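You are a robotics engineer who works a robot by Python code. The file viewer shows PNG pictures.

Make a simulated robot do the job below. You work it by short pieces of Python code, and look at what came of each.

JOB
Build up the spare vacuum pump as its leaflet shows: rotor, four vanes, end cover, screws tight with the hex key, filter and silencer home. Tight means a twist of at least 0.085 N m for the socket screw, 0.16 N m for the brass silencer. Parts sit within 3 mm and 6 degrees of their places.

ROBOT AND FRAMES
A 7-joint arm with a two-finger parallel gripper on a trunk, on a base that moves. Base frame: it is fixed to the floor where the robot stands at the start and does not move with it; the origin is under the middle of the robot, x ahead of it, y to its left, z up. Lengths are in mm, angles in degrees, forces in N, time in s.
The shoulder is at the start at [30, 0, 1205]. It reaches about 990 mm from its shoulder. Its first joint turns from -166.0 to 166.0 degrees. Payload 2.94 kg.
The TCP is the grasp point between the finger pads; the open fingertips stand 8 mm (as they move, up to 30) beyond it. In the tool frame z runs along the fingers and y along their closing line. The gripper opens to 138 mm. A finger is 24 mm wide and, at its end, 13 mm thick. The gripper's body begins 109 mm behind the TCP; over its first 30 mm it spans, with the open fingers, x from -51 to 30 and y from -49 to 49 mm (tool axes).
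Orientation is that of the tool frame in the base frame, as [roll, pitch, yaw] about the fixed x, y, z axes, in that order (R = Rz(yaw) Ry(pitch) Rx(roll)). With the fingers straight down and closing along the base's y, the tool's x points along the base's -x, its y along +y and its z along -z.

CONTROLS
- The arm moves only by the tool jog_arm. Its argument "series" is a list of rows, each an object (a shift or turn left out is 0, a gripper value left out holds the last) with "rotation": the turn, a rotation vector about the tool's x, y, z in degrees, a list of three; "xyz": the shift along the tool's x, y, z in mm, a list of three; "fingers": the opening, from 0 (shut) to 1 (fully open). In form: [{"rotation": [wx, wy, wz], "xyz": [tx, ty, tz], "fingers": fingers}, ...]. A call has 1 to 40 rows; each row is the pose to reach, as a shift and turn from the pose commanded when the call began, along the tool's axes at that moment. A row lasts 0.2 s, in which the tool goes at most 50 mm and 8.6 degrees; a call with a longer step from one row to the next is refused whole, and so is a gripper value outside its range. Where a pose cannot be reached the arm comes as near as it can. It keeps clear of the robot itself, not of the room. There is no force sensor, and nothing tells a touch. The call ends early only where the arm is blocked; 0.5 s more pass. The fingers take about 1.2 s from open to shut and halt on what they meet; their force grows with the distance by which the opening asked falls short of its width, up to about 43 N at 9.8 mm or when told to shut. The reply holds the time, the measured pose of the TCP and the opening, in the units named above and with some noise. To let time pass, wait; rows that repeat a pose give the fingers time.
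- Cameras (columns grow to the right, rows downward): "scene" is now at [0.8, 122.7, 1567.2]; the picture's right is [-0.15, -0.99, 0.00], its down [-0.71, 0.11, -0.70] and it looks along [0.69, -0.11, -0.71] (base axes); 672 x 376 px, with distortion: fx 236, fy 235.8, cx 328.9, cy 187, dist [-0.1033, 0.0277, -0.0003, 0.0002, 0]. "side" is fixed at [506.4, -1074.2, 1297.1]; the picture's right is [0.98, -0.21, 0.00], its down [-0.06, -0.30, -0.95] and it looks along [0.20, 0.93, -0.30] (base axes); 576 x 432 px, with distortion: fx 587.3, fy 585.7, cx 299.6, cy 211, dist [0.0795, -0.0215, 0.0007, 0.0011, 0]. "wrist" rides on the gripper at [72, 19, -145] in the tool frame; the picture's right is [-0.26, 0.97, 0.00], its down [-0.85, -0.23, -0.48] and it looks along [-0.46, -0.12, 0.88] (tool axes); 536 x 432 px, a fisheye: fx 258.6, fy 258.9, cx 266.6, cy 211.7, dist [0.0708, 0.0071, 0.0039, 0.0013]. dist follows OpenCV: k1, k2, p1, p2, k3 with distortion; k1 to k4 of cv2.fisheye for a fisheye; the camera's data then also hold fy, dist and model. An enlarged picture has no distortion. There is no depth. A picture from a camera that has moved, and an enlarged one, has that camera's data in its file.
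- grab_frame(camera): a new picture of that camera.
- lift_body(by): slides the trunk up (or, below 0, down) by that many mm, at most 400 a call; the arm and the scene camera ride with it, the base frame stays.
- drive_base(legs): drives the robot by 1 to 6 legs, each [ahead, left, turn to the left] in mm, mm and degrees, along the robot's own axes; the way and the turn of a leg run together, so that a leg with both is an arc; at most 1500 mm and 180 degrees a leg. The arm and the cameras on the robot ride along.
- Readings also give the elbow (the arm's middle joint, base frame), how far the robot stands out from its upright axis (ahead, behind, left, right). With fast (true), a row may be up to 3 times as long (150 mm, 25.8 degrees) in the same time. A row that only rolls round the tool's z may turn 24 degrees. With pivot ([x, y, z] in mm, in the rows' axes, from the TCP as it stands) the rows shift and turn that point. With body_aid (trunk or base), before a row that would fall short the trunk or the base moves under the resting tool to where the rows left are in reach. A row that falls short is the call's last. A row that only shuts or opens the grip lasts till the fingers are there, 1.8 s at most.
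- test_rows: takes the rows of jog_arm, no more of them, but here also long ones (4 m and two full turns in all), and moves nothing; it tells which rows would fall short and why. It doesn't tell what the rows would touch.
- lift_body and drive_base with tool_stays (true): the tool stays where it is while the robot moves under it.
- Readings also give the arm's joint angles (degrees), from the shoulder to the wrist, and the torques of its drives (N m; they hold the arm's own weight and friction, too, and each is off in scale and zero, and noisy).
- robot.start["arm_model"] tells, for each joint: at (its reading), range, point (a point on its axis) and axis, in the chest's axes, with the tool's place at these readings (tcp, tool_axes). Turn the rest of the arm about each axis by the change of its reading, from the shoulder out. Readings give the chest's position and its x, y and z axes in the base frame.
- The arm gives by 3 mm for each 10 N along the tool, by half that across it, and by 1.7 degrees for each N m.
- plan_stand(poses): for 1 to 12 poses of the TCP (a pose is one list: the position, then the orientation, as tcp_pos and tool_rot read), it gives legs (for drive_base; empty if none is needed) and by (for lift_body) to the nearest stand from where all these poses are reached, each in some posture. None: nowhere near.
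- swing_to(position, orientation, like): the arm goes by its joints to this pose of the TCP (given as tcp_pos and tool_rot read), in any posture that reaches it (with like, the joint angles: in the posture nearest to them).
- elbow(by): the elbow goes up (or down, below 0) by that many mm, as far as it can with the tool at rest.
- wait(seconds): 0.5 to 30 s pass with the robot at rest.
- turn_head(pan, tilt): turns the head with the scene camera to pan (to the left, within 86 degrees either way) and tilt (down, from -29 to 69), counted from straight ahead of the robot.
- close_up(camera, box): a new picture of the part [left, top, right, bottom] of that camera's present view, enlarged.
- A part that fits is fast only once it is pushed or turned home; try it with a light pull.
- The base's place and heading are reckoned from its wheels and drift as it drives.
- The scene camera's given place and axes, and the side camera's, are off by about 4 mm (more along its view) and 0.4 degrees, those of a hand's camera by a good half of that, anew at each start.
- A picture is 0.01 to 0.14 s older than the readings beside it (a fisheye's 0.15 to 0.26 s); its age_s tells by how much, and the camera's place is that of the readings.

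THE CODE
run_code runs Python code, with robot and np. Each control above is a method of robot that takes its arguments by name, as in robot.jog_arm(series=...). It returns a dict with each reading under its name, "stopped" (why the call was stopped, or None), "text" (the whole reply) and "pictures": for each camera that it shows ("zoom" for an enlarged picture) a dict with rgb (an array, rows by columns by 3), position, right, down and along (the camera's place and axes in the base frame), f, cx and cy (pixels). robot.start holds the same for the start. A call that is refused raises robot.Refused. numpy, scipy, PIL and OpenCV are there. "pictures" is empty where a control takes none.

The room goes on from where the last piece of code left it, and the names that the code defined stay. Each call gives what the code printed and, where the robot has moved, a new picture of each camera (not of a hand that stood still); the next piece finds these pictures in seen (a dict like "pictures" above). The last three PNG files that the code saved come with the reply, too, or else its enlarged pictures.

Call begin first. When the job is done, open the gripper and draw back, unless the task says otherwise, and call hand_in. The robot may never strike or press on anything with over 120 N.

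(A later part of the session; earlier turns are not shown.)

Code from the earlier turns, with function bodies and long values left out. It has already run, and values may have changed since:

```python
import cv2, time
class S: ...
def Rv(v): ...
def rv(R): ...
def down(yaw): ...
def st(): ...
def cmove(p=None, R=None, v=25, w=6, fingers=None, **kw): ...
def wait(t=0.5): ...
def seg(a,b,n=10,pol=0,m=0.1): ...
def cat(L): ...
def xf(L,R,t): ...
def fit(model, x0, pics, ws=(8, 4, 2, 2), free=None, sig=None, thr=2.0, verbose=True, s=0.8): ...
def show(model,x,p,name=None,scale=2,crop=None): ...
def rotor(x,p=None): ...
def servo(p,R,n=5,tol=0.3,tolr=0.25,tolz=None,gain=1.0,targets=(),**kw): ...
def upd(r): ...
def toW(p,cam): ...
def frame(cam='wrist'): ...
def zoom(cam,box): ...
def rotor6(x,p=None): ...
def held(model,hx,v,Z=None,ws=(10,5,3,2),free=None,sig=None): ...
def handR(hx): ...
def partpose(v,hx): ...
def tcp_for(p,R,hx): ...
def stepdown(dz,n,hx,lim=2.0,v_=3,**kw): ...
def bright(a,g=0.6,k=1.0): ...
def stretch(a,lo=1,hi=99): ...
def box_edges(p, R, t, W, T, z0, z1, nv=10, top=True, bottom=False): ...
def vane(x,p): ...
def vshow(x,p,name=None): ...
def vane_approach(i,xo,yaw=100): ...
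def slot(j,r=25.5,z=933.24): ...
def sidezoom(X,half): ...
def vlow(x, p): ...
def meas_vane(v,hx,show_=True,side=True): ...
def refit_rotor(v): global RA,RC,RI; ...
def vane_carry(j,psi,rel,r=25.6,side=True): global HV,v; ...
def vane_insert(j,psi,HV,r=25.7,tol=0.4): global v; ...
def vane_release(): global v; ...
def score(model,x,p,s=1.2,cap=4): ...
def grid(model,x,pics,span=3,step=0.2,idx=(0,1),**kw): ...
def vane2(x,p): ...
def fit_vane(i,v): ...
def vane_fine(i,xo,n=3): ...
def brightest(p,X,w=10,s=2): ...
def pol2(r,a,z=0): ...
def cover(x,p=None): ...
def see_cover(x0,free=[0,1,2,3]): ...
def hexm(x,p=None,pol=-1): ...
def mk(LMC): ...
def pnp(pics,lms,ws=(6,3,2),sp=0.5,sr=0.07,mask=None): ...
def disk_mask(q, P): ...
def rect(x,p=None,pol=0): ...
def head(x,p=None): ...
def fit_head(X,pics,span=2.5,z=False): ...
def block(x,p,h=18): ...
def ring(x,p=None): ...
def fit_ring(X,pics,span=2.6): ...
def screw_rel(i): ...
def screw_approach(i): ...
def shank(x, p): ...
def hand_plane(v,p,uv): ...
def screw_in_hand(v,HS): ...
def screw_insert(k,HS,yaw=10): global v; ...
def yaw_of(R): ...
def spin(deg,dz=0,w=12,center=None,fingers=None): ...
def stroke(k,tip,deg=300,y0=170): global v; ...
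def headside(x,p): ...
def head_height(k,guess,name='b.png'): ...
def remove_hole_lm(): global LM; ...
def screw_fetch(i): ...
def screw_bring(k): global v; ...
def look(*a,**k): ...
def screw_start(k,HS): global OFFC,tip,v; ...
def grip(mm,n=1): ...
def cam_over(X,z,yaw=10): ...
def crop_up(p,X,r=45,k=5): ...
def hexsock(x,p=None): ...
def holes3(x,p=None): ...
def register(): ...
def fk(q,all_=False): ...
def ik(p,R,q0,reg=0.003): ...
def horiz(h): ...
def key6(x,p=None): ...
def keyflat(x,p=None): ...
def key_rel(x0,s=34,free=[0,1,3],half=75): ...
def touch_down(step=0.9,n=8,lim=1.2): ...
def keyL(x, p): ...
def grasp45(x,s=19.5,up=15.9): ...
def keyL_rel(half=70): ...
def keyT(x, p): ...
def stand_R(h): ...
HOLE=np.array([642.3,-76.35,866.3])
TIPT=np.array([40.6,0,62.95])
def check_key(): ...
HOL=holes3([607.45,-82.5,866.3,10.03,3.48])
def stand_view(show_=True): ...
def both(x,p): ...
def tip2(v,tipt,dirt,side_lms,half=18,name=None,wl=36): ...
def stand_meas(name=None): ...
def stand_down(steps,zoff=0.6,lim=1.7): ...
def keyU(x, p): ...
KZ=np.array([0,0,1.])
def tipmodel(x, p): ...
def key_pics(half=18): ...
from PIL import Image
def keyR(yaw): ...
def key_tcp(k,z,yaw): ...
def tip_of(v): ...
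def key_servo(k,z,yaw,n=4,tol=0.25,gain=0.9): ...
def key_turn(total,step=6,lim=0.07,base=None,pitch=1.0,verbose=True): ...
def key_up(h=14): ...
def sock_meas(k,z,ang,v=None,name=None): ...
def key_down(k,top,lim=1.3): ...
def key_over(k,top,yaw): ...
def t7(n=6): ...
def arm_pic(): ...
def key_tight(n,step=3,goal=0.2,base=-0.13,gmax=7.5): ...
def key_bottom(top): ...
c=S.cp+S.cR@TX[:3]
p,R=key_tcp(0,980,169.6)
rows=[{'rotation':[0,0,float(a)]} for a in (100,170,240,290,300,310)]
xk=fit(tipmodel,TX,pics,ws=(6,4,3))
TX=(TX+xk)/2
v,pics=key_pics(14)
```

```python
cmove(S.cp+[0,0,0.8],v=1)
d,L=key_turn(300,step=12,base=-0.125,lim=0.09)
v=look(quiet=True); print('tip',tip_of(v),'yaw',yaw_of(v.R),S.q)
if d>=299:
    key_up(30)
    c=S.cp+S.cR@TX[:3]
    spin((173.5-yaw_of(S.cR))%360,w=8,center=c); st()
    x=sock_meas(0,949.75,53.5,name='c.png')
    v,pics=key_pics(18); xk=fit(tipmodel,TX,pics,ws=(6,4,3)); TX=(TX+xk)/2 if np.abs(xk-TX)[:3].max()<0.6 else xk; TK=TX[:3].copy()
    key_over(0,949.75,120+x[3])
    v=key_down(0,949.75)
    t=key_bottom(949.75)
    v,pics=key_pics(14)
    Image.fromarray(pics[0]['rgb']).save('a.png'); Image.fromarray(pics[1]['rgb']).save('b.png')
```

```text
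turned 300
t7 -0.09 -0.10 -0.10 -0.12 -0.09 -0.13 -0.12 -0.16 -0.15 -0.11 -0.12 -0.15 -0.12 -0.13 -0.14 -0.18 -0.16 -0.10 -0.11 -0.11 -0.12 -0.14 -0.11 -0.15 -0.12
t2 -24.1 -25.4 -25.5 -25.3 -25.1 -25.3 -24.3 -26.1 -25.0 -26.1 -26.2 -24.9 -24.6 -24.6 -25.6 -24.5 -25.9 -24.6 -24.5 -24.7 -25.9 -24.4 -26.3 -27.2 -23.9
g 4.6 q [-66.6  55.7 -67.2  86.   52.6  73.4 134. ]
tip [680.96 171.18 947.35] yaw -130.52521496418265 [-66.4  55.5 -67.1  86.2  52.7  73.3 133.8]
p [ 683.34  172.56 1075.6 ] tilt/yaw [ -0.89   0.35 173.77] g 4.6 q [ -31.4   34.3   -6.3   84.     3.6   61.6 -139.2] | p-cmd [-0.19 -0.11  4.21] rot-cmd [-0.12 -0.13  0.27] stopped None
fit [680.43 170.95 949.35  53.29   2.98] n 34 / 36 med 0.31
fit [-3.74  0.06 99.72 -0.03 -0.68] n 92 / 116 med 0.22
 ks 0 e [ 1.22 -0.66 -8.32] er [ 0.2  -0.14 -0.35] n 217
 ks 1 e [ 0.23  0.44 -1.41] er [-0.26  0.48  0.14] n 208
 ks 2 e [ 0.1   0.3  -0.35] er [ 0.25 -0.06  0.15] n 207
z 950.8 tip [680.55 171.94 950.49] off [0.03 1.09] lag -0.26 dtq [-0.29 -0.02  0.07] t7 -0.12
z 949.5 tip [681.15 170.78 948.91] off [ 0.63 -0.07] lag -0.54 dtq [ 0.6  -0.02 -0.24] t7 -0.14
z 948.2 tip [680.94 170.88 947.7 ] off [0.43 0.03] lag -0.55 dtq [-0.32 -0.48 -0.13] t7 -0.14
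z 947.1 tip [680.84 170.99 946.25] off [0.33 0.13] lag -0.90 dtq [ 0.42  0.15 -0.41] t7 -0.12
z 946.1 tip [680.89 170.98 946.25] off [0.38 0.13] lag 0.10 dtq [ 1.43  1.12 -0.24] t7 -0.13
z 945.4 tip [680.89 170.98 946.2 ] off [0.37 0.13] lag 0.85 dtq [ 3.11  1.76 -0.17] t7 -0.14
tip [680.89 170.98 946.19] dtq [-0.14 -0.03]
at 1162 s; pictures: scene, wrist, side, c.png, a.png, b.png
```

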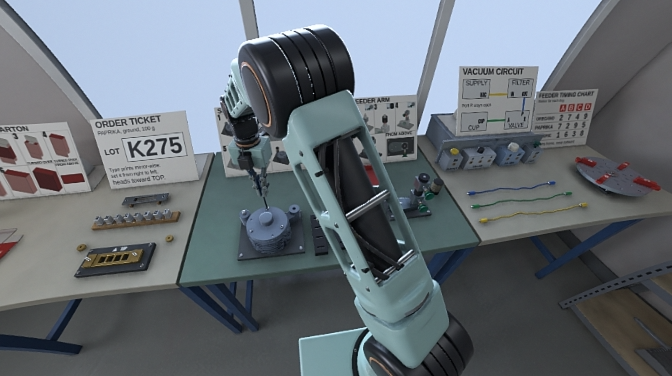

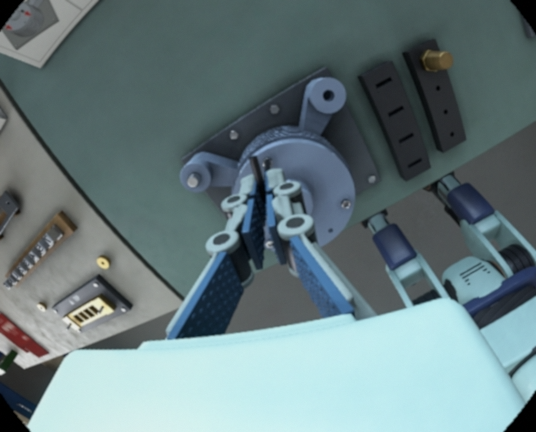

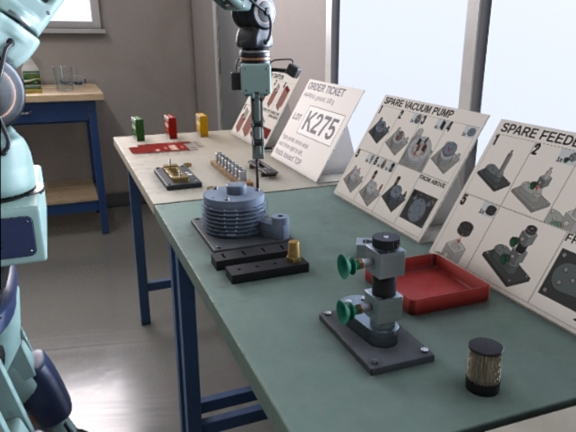

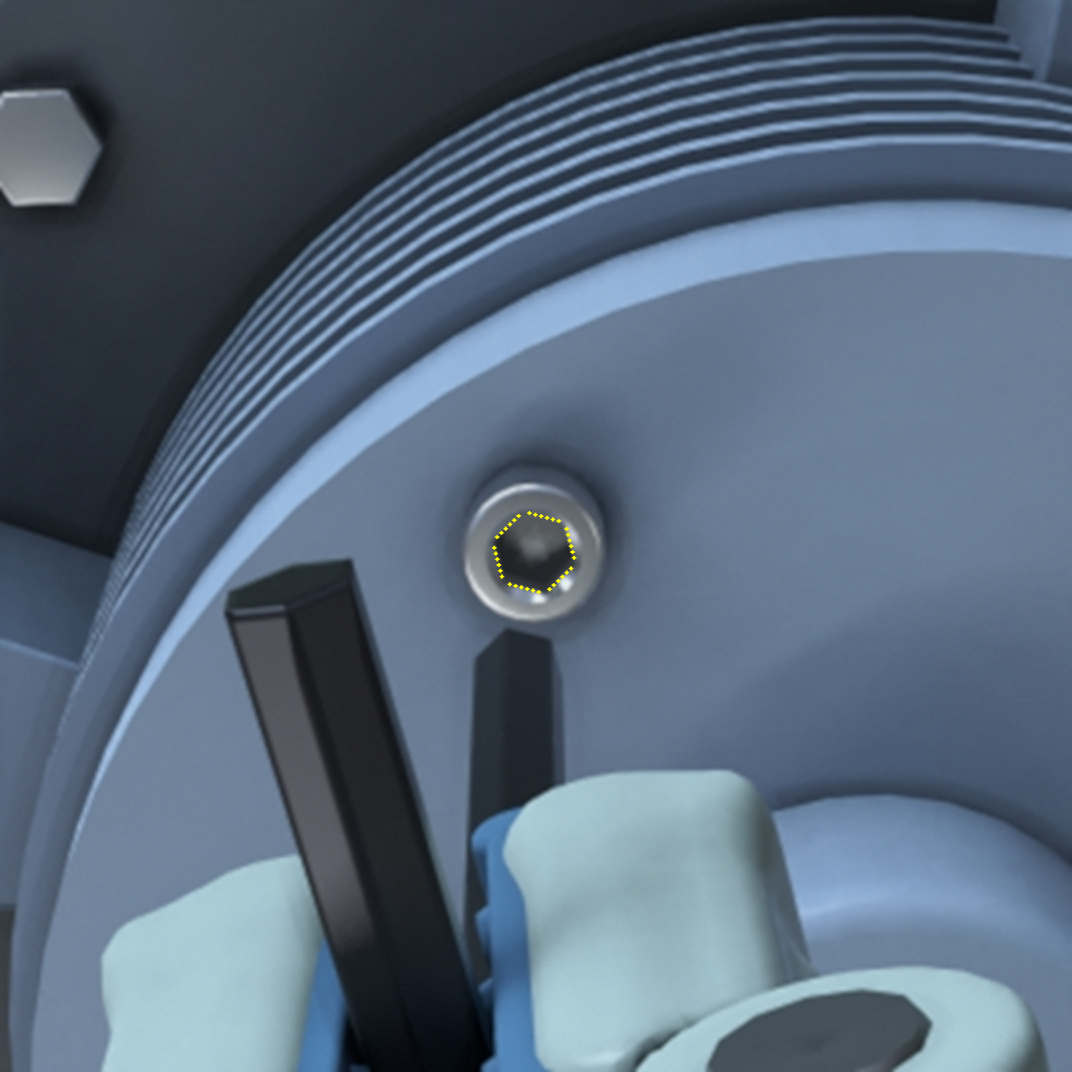

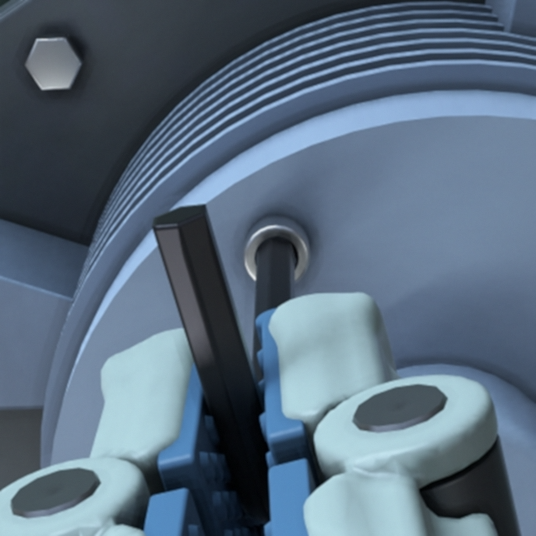

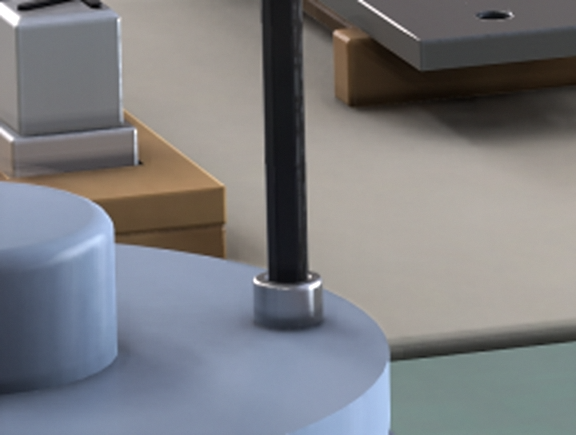

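```python
cmove(S.cp+[0,0,0.3],v=1)
d,L=key_turn(184,step=8,base=-0.125,lim=0.09)
n=int(round((yaw_of(S.cR)+51)/4)); print(n)
key_tight(n,step=4,goal=0.25)
v=look(quiet=True); print('tip',tip_of(v),'yaw',yaw_of(v.R))
```

```text
turned 184
t7 -0.12 -0.16 -0.16 -0.10 -0.12 -0.13 -0.11 -0.16 -0.16 -0.11 -0.13 -0.15 -0.15 -0.14 -0.12 -0.17 -0.18 -0.12 -0.09 -0.07 -0.04 -0.04 -0.07
t2 -24.1 -23.1 -23.8 -24.4 -25.3 -24.8 -23.3 -25.1 -23.5 -23.1 -23.5 -23.9 -22.3 -24.0 -23.3 -23.2 -23.5 -23.3 -24.2 -22.2 -22.6 -22.6 -25.2
g 5.3 q [-57.3  45.2 -47.3  85.8  35.3  65.4  24. ]
10
yaw -14.9 first 0.14 [0.07 0.08] g 5.3 5.3 t2 -24.66
yaw -18.9 first 0.12 [0.05 0.07] g 5.3 5.3 t2 -23.05
yaw -22.9 first 0.15 [0.11 0.08] g 5.3 5.3 t2 -22.57
yaw -26.9 first 0.17 [0.1  0.07] g 5.3 5.3 t2 -22.35
yaw -30.9 first 0.16 [0.14 0.1 ] g 5.3 5.3 t2 -22.21
yaw -34.9 first 0.15 [0.16 0.14] g 5.3 5.3 t2 -21.99
yaw -38.9 first 0.15 [0.14 0.14] g 5.3 5.3 t2 -21.82
yaw -42.9 first 0.17 [0.14 0.09] g 5.3 5.3 t2 -23.2
yaw -46.9 first 0.20 [0.12 0.14] g 5.3 5.3 t2 -24.04
yaw -50.9 first 0.18 [0.18 0.17] g 5.3 5.3 t2 -22.45
tip [681.13 171.45 945.64] yaw -50.584734792021486
at 1192 s; pictures: scene, wrist, side, a.png
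```

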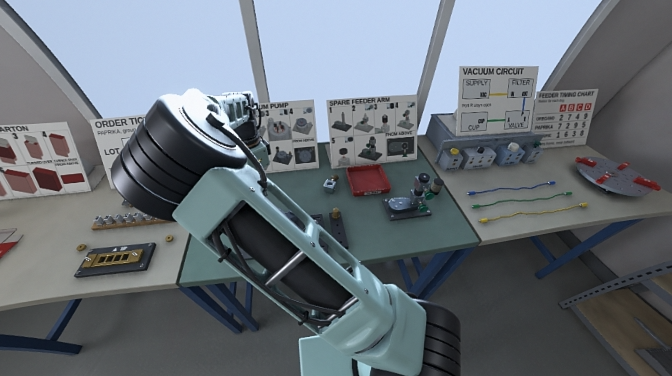

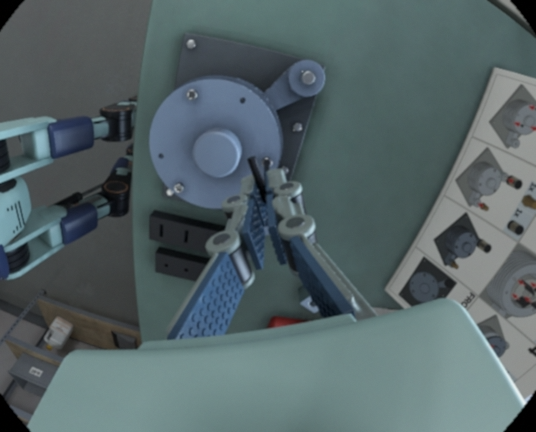

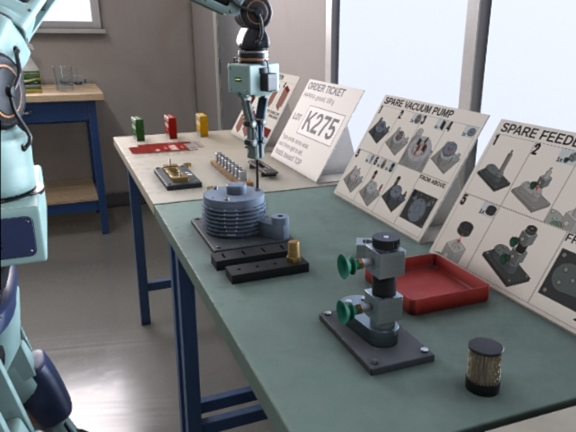

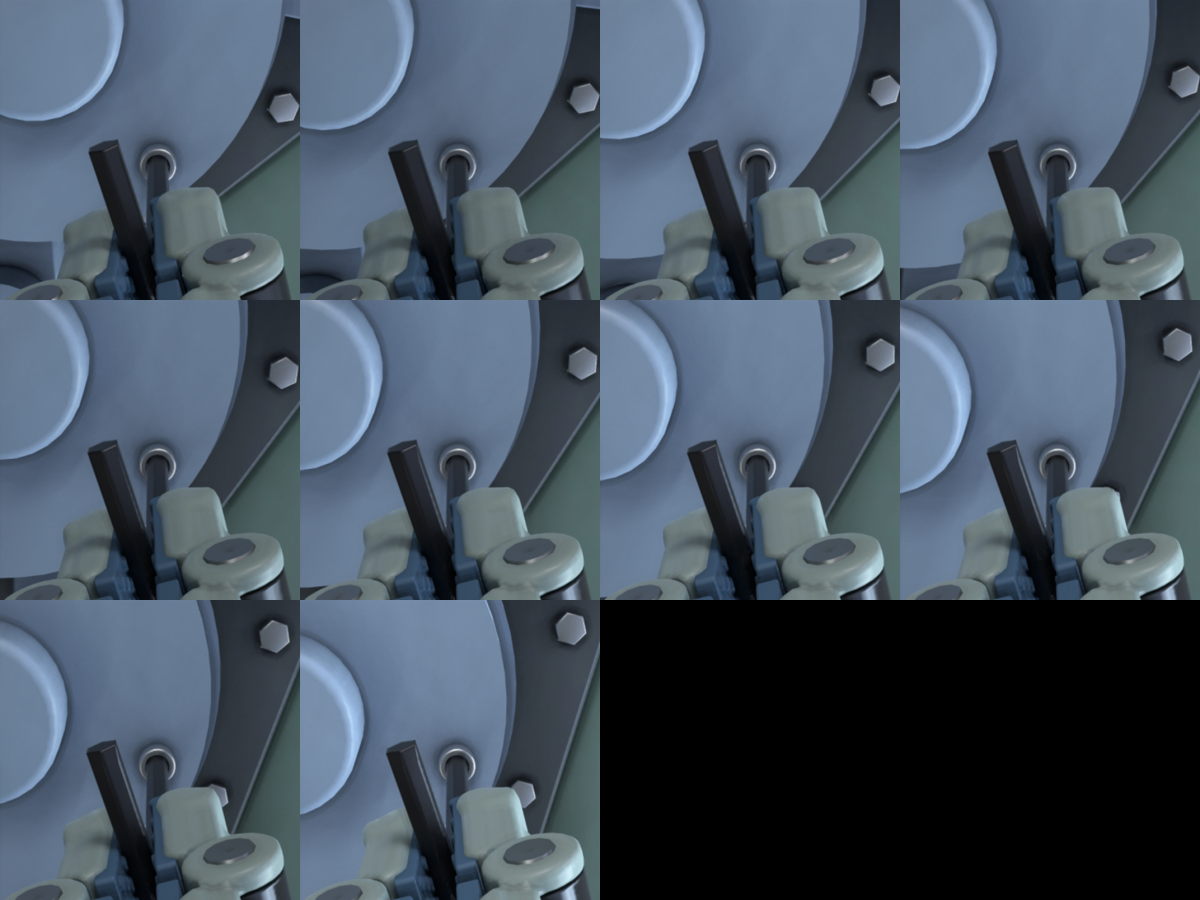

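```python
c=S.cp+S.cR@TX[:3]; spin(3,center=c); print('t7 after easing',t7(2),S.g)
key_up(40)
c=S.cp+S.cR@TX[:3]
spin((50-yaw_of(S.cR))%360,w=8,center=c); st()
ims=[]
for k in (0,1,2):
    x=sock_meas(k,949.2,18,name=None)
zs=sidezoom(PC3 if 'PC3' in globals() else np.array([625.96,161.26,945]),42); Image.fromarray(cv2.resize(zs['rgb'],None,fx=2,fy=2,interpolation=cv2.INTER_CUBIC)).save('a.png')
for n in ['KD','TIPT','KEY0','HOLE','KZ']: print(n,globals().get(n))
```

```text
t7 after easing [-0.11 -0.12] 4.5
p [ 678.43  169.78 1082.6 ] tilt/yaw [-0.18  0.14 50.27] g 4.5 q [-50.6  37.7 -35.7  84.4  22.9  65.6 -29.1] | p-cmd [-0.65  0.86  3.2 ] rot-cmd [ 0.07 -0.22  0.27] stopped None
fit [680.43 171.18 948.8   19.17   2.98] n 31 / 36 med 0.32
fit [590.24 204.03 948.8   18.65   2.98] n 31 / 36 med 0.28
fit [606.9  109.55 948.8   17.26   2.98] n 36 / 36 med 0.21
KD [0.71 0.   0.71]
TIPT [40.6   0.   62.95]
KEY0 [ 677.66 -527.93  851.    115.41   92.3    33.3     2.74]
HOLE [642.3  -76.35 866.3 ]
KZ [0. 0. 1.]
at 1200 s; pictures: scene, wrist, side, a.png
```

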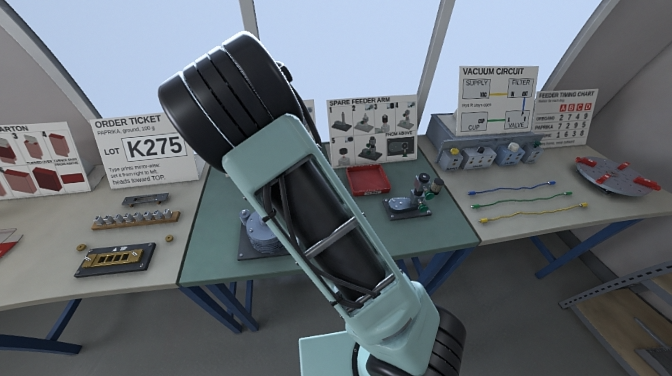

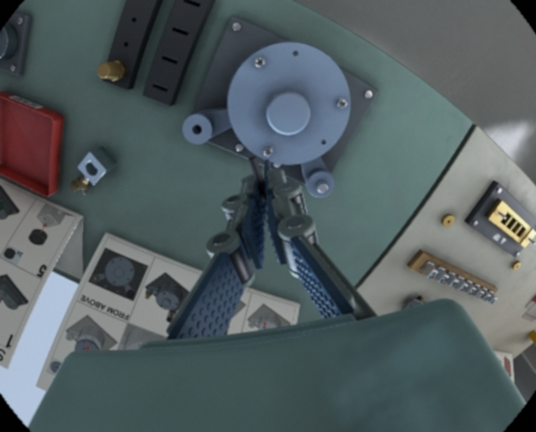

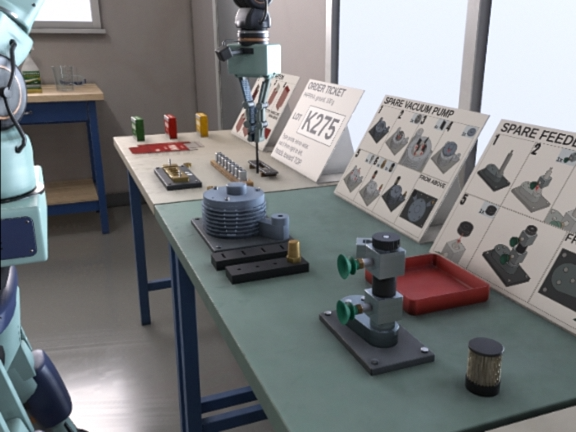

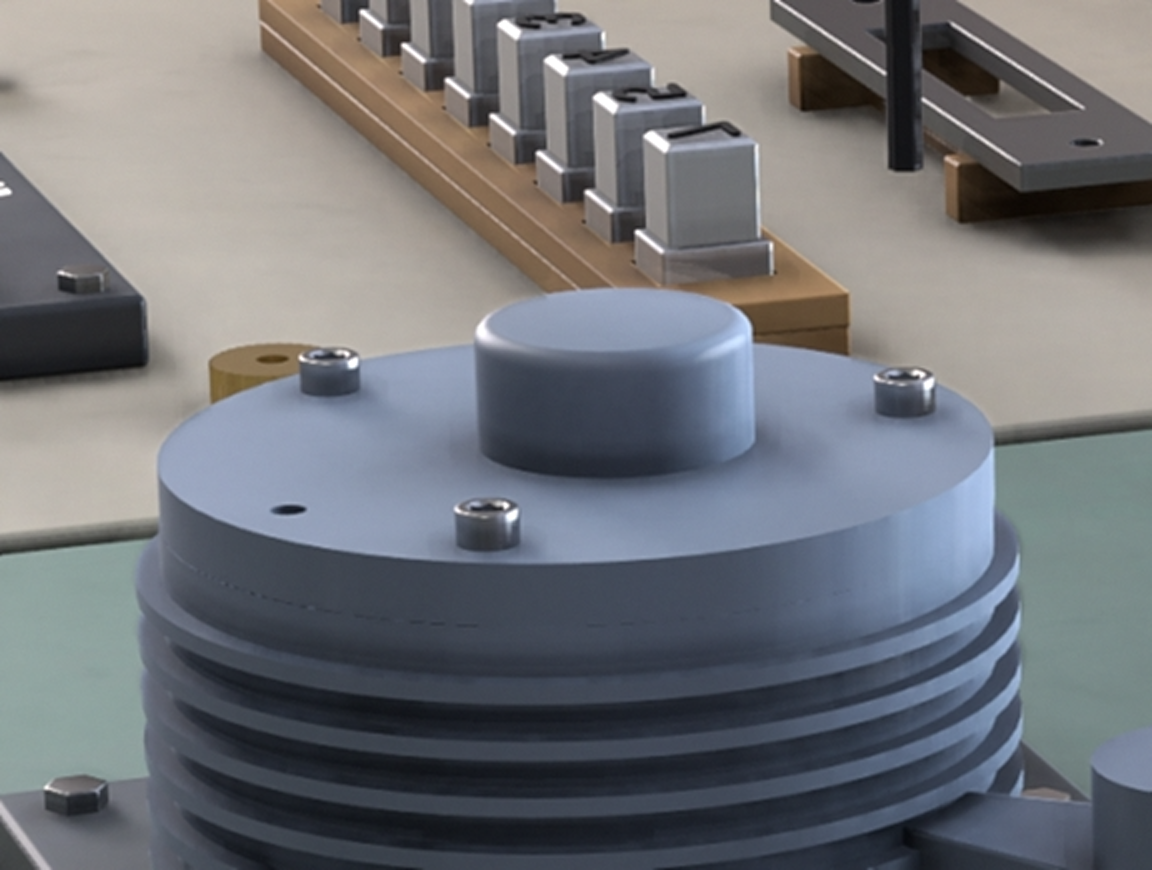

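```python
R=keyR(-40); p=HOLE+[0,0,125]-R@TX[:3]
cmove(p,R,v=25,w=6); st()
upd(robot.elbow(by=100)); st()
R=keyR(-130); p=HOLE+[0,0,40]-R@TX[:3]
cmove(HOLE+[0,0,100]-R@TX[:3],R,v=25,w=6); cmove(p,R,v=15); st()
def hole_look(name=None):
    v=look([(HOLE+[0,0,5],30)],lmz=[(HOLE,70)],lms=HOL,quiet=True); t=tip_of(v)
    print('tip-hole',t-HOLE,'n',v.n,'med %.2f'%v.med,'true-cmd',v.p-S.cp,'tilt',rv(v.R@keyR(yaw_of(v.R)).T))
    return v,t
v,t=hole_look()
show(lambda x,p:HOL,None,v.L[0],'a.png')
```

```text
p [ 641.37  -74.84 1094.2 ] tilt/yaw [ -0.15   0.49 -40.13] g 4.5 q [-56.8  25.5 -66.8 114.   27.6  59.   27.3] | p-cmd [ 1.   -0.09  3.27] rot-cmd [-0.35 -0.03 -0.13] stopped None
p [ 641.77  -75.74 1095.4 ] tilt/yaw [  0.31   0.54 -40.13] g 4.5 q [-46.   18.7 -51.6 114.   18.3  55.9  35.5] | p-cmd [ 1.4  -0.99  4.47] rot-cmd [ 0.09 -0.14 -0.13] stopped None
p [ 645.77  -75.85 1011.6 ] tilt/yaw [   0.74    0.49 -129.63] g 4.5 q [-50.   35.  -60.  118.6  41.5  49.8 105.6] | p-cmd [ 1.87 -1.43  5.67] rot-cmd [0.07 0.   0.37] stopped None
tip-hole [ 3.28 -3.59 46.25] n 40 med 0.24 true-cmd [ 2.89 -3.57  6.25] tilt [-0.01 -0.22 -0.  ]
at 1210 s; pictures: scene, wrist, side, a.png
```

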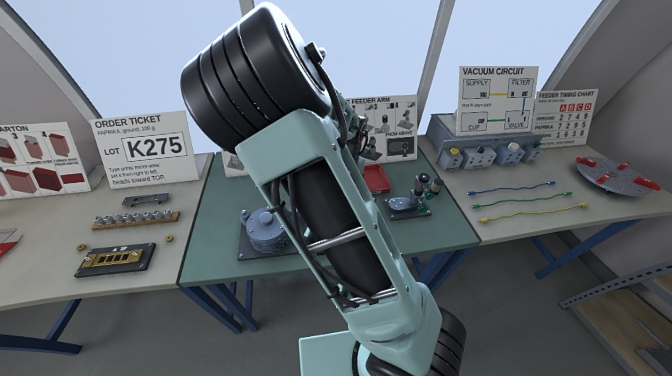

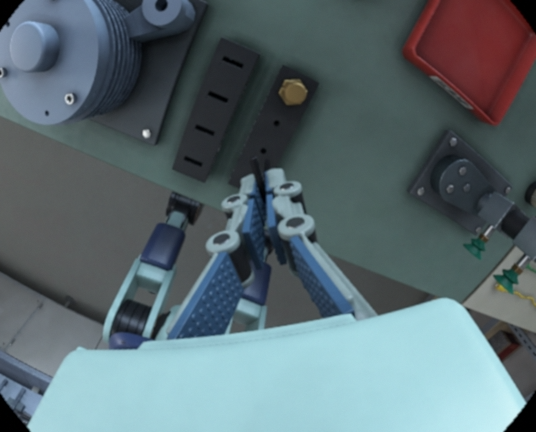

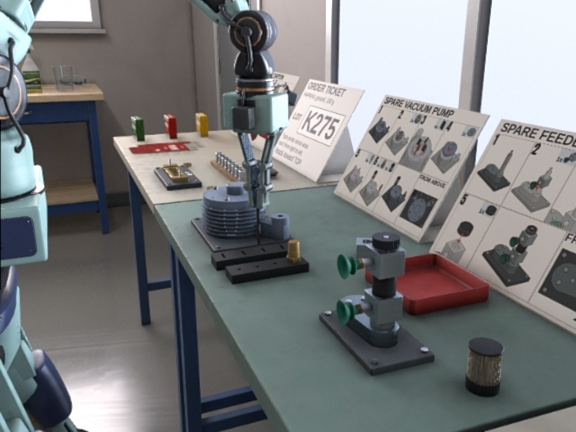

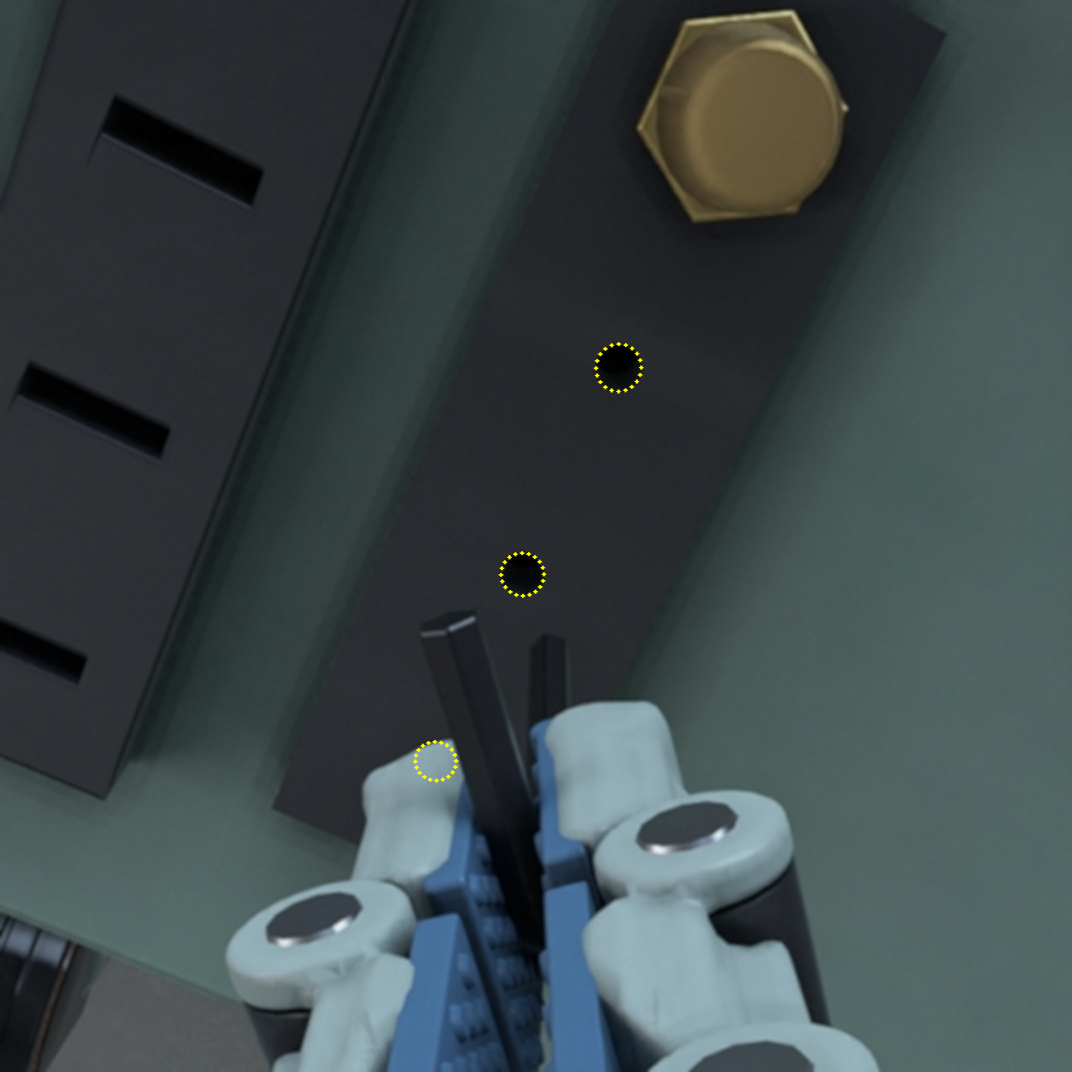

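```python
cmove(S.cp+(HOLE+[0,0,14]-t),v=10)
v,t=hole_look()
for i in range(4):
    e=HOLE+[0,0,4]-t
    if np.linalg.norm(e[:2])<0.35 and abs(e[2])<1.2: break
    cmove(S.cp+e*np.array([0.8,0.8,1]),v=5); v,t=hole_look()
x=tip2(v,TX[:3],Rv([TX[3],TX[4],0])@KZ,HOL,20,'a.png',wl=30); print('two-camera tip-hole',x[:3]-HOLE,x[3:5])
```

```text
tip-hole [-2.17  0.57 12.82] n 41 med 0.17 true-cmd [ 0.96 -3.03  5.07] tilt [ 0.01 -0.08 -0.  ]
tip-hole [-1.13  0.1   4.  ] n 36 med 0.29 true-cmd [ 0.29 -3.01  5.06] tilt [-0.01 -0.07 -0.  ]
tip-hole [-0.19  0.06  3.92] n 36 med 0.19 true-cmd [ 0.37 -3.07  4.98] tilt [ 0.05 -0.04 -0.  ]
two-camera tip-hole [-0.06  0.52  3.65] [ 0.82 -0.95]
at 1213 s; pictures: scene, wrist, side, a.png
```

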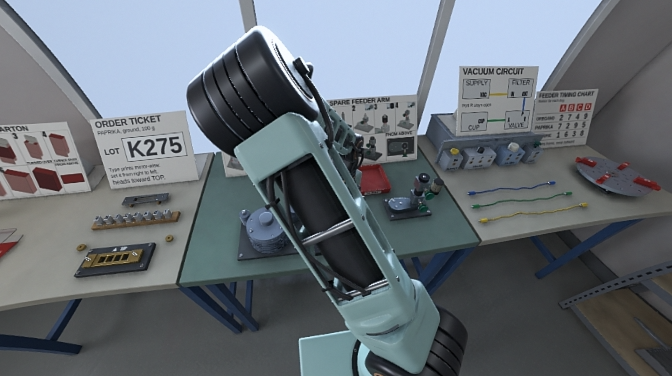

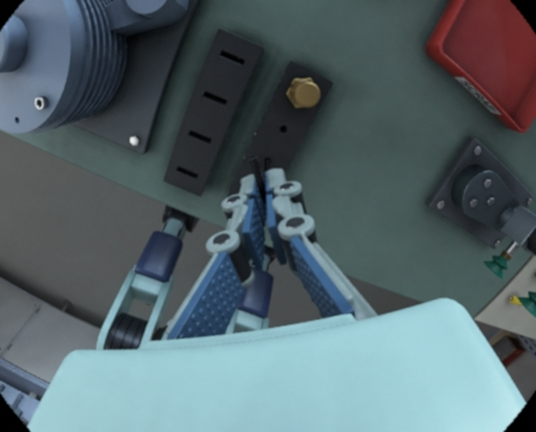

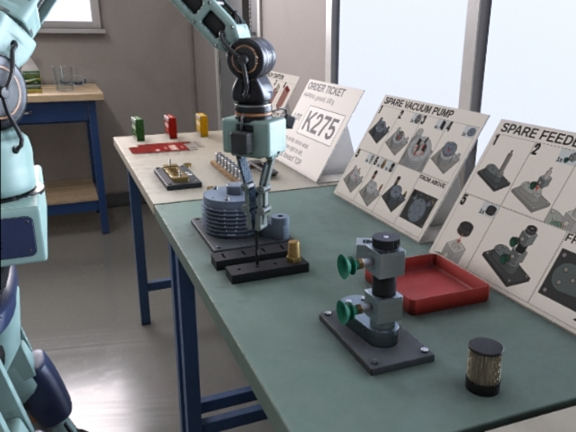

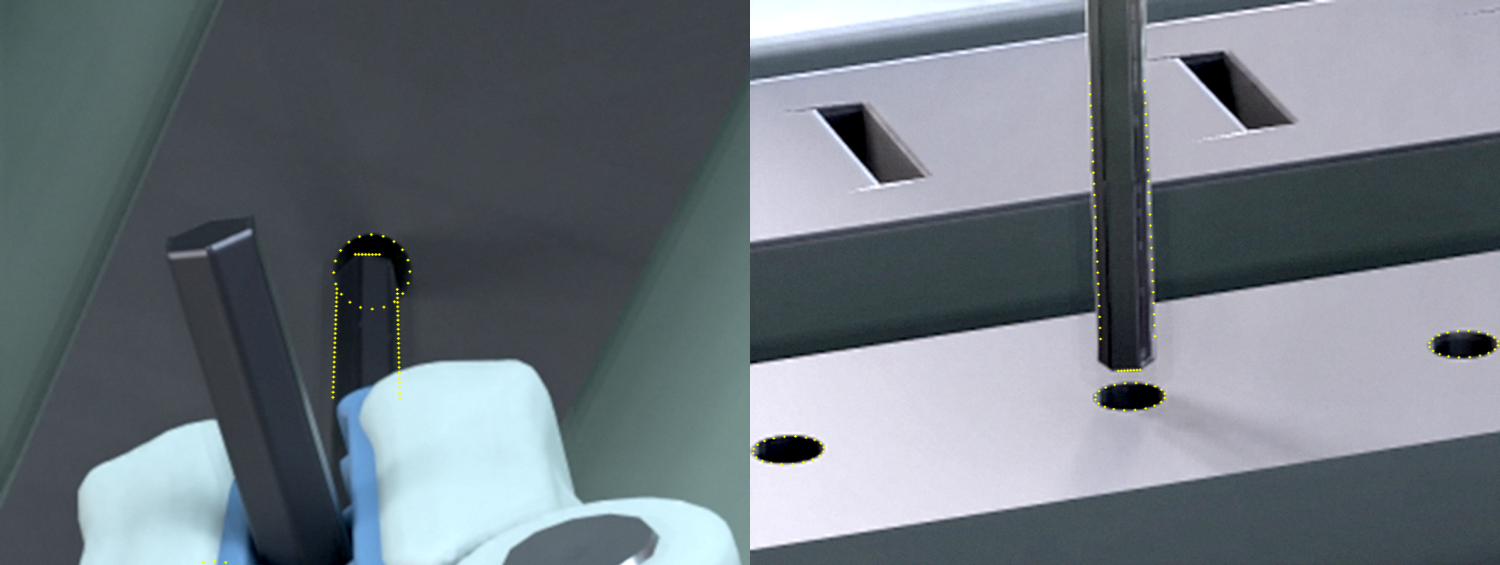

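```python
wait(0.5); t0=S.tq.copy(); z0=t[2]-S.cp[2]
for dz in [2.5,2,1.5,2,3,4,4,1.2,1,0.8]:
    cmove(S.cp+[0,0,-dz],v=2)
    v=look(lmz=[(HOLE,70)],lms=HOL,quiet=True); t=tip_of(v); lag=t[2]-S.cp[2]-z0; d=S.tq-t0
    print('tip',t-HOLE,'lag %.2f'%lag,'dtq',d[[1,3,5]],'n',v.n)
    if lag>1.8 or d[3]>1.6: break
zs=sidezoom(HOLE+[0,0,40],45); Image.fromarray(zs['rgb']).save('a.png')
```

```text
tip [-0.04  0.94  1.51] lag 0.09 dtq [-0.18  0.    0.02] n 39
tip [ 0.19  0.73 -0.35] lag 0.23 dtq [-0.38  0.13  0.19] n 35
tip [ 0.1   0.56 -1.67] lag 0.41 dtq [-0.23 -0.11  0.1 ] n 37
tip [ 0.09  0.48 -4.06] lag 0.02 dtq [-0.57  0.37  0.08] n 42
tip [ 0.16  0.57 -6.86] lag 0.22 dtq [-0.55  0.18  0.04] n 43
tip [  0.71   0.8  -10.17] lag 0.91 dtq [-0.67 -0.11 -0.02] n 41
tip [  0.67   0.68 -15.31] lag -0.23 dtq [-0.61  0.11  0.08] n 42
tip [  0.65   0.7  -16.9 ] lag -0.62 dtq [-0.87  0.25  0.01] n 40
tip [  0.8    0.8  -16.26] lag 1.02 dtq [-0.76  0.75 -0.05] n 41
tip [  0.79   0.8  -16.42] lag 1.66 dtq [ 0.42  1.15 -0.08] n 40
at 1224 s; pictures: scene, wrist, side, a.png
```

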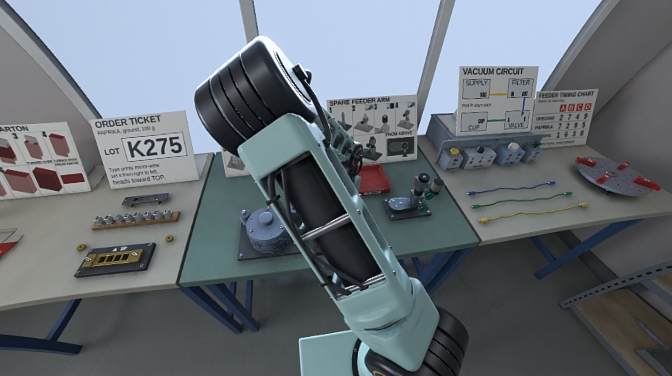

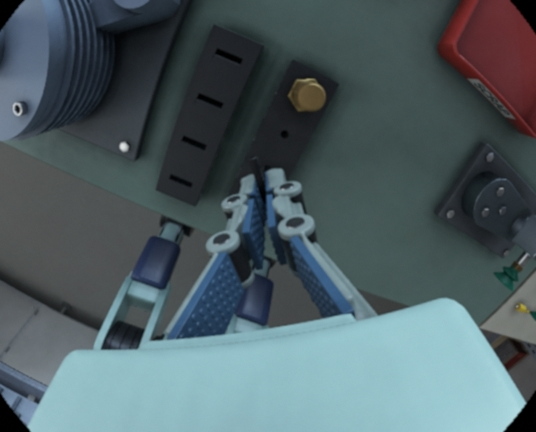

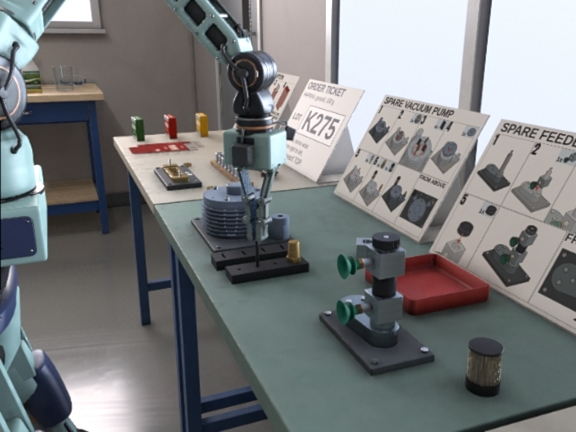

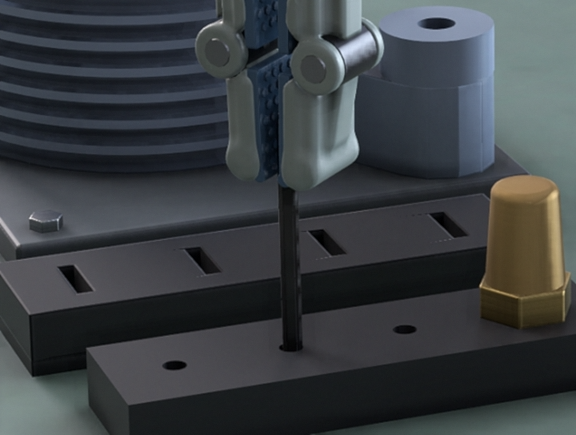

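```python
cmove(S.cp+[0,0,0.8],v=1)
grip(9); grip(16); grip(30); wait(0.5)
cmove(S.cp+[0,0,70],v=12); st()
v=look([(HOLE+[0,0,50],45)],lmz=[(HOLE,70)],lms=HOL)
zs=sidezoom(HOLE+[0,0,40],45)
print(keyU.l0,keyU.l1,keyU.s0)
KU=fit(keyU,[HOLE[0],HOLE[1],849.4+92.6,50,0,0],[v.Z[0],zs],ws=(25,12,6,3),thr=1.0)
show(keyU,KU,v.Z[0],'a.png'); show(keyU,KU,zs,'b.png')
```

```text
p [ 644.48  -71.65 1018.4 ] tilt/yaw [   0.91    0.42 -129.73] g 30.1 q [-51.7  34.3 -61.3 118.6  40.8  50.5 106.8] | p-cmd [ 1.22 -0.28  4.73] rot-cmd [ 0.08 -0.14  0.27] stopped None
look n 53 med 0.44 d [-0.3  -0.35  0.69 -0.05  0.06  0.11] true tcp [ 644.46  -73.99 1019.42] true-cmd [ 1.2  -2.62  5.74] [ 0.07 -0.12  0.39]
11 70 10
fit [643.56 -73.5  944.72  44.3   -1.74   0.53] n 97 / 144 med 0.89
at 1229 s; pictures: scene, wrist, side, a.png, b.png
```

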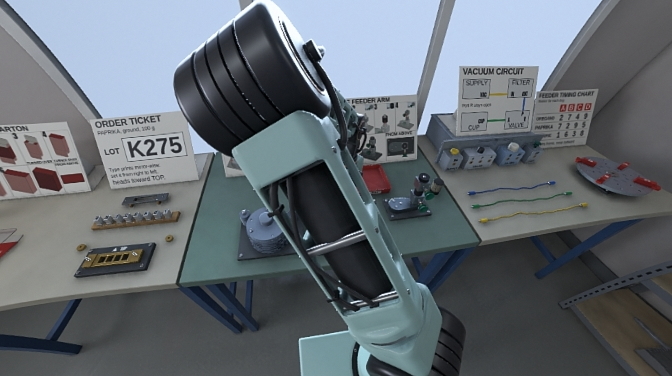

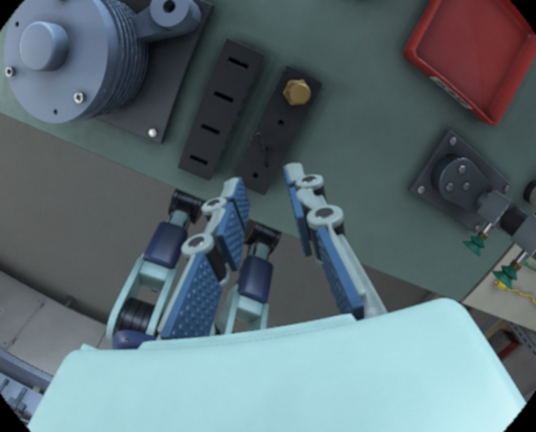

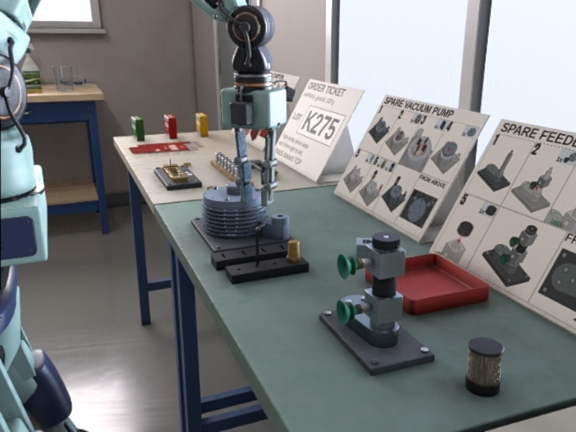

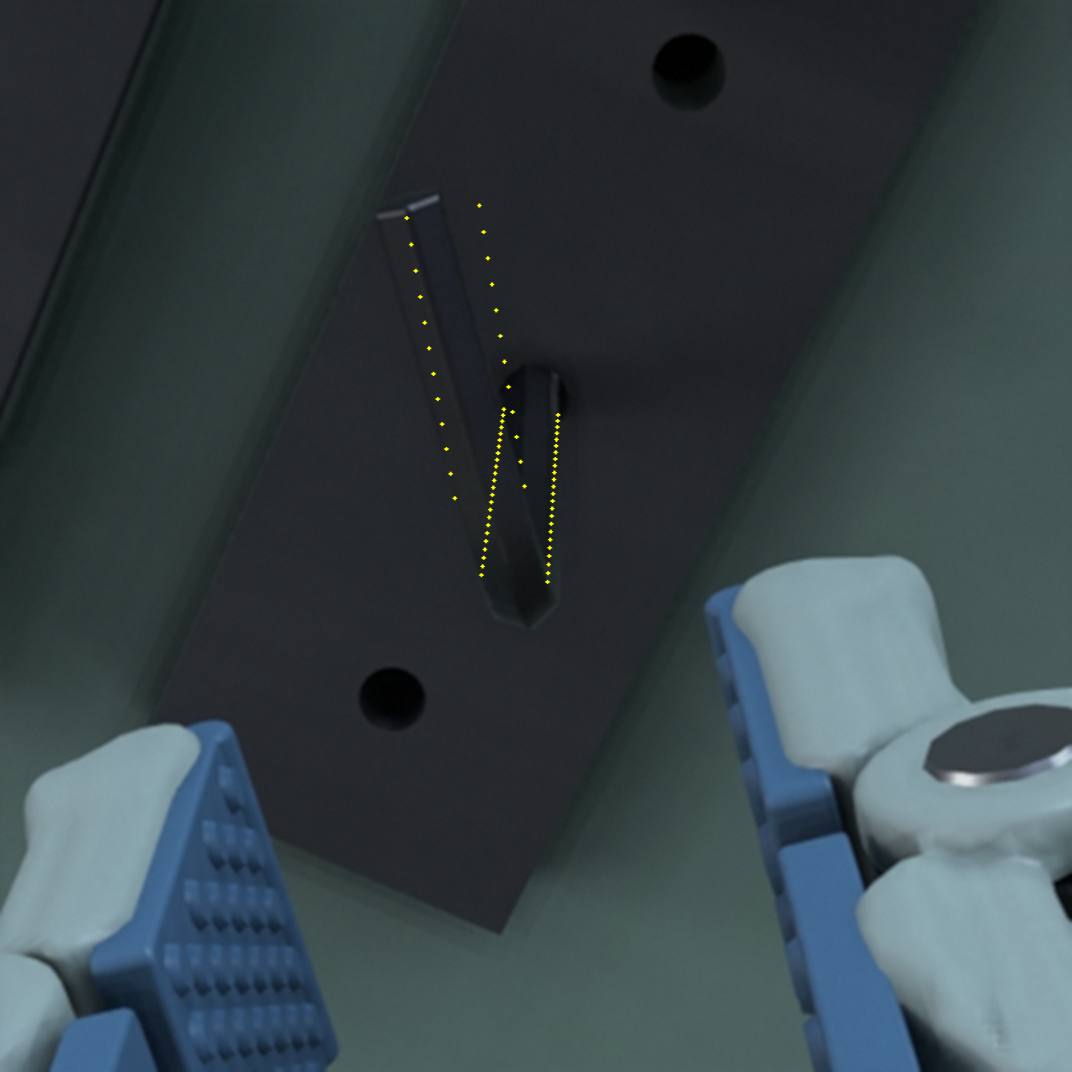

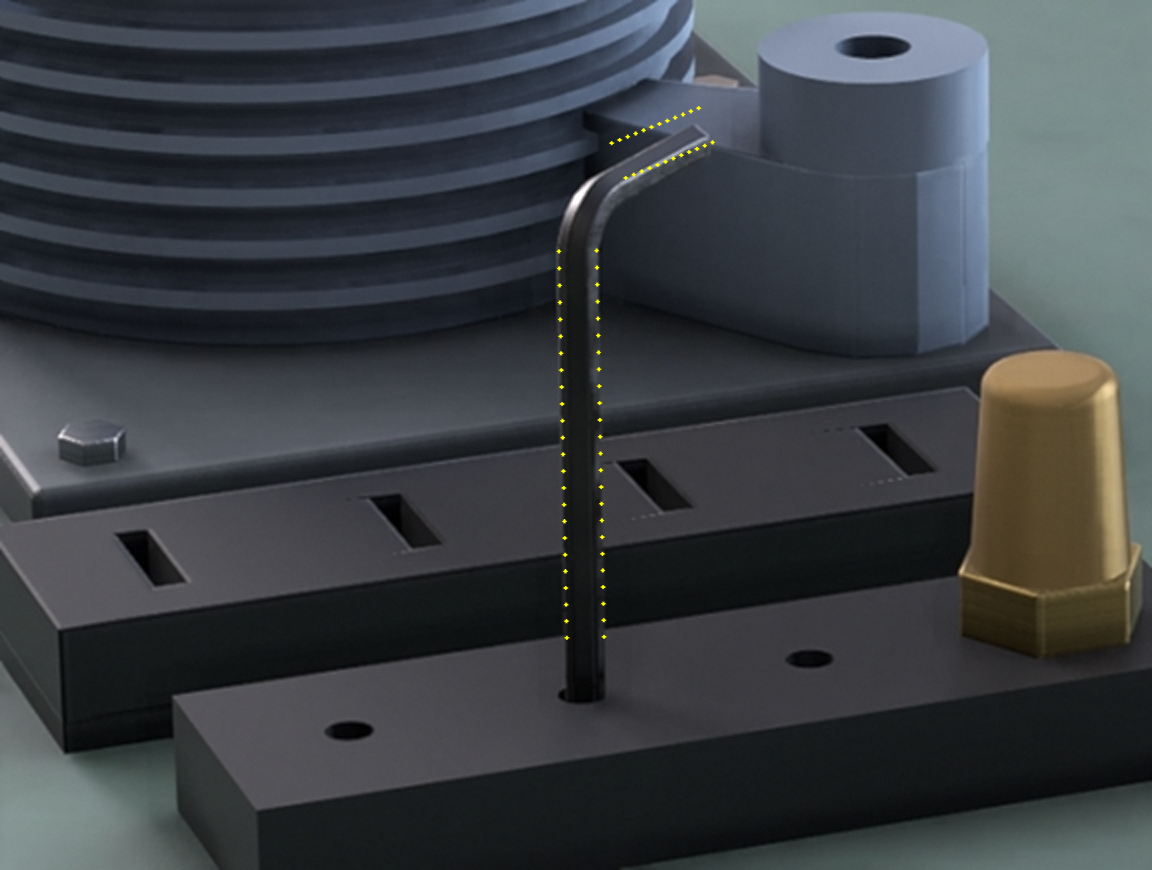

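```python
RS=stand_R(-40); TIP_EFF=np.array([643.4,-74.8,849.6]); PG=TIP_EFF-RS@TIPT
cmove(S.cp+[0,0,15],v=15)
cmove(S.cp,down(-40),w=8)
cmove(PG-75*RS[:,2]+[0,0,30],RS,v=15,w=5); 
cmove(PG-75*RS[:,2]-[0,0,3],RS,v=15); st()
v=look([(HOLE+[0,0,45],60)],lmz=[(HOLE,70)],lms=HOL)
zs=sidezoom(HOLE+[0,0,45],60)
KU=fit(keyU,[644,-73.6,942,50,-1.7,0.8],[v.Z[0],zs],ws=(10,6,3),thr=1.0)
show(keyU,KU,v.Z[0],'a.png'); show(keyU,KU,zs,'b.png')
```

```text
p [591.27 -31.43 977.8 ] tilt/yaw [-15.62 -43.37 -38.06] g 29.8 q [-97.2  55.3 -63.7 136.1   8.8  17.2  87.4] | p-cmd [ 0.6  -0.87  4.95] rot-cmd [ 0.03 -0.29 -0.12] stopped None
look n 55 med 0.39 d [-0.75 -0.46 -0.21 -0.04  0.08 -0.04] true tcp [589.97 -31.09 977.31] true-cmd [-0.7  -0.53  4.46] [ 0.1  -0.09  0.01]
fit [642.74 -74.69 941.83  54.29  -0.82  -0.25] n 120 / 144 med 0.68
at 1237 s; pictures: scene, wrist, side, a.png, b.png
```

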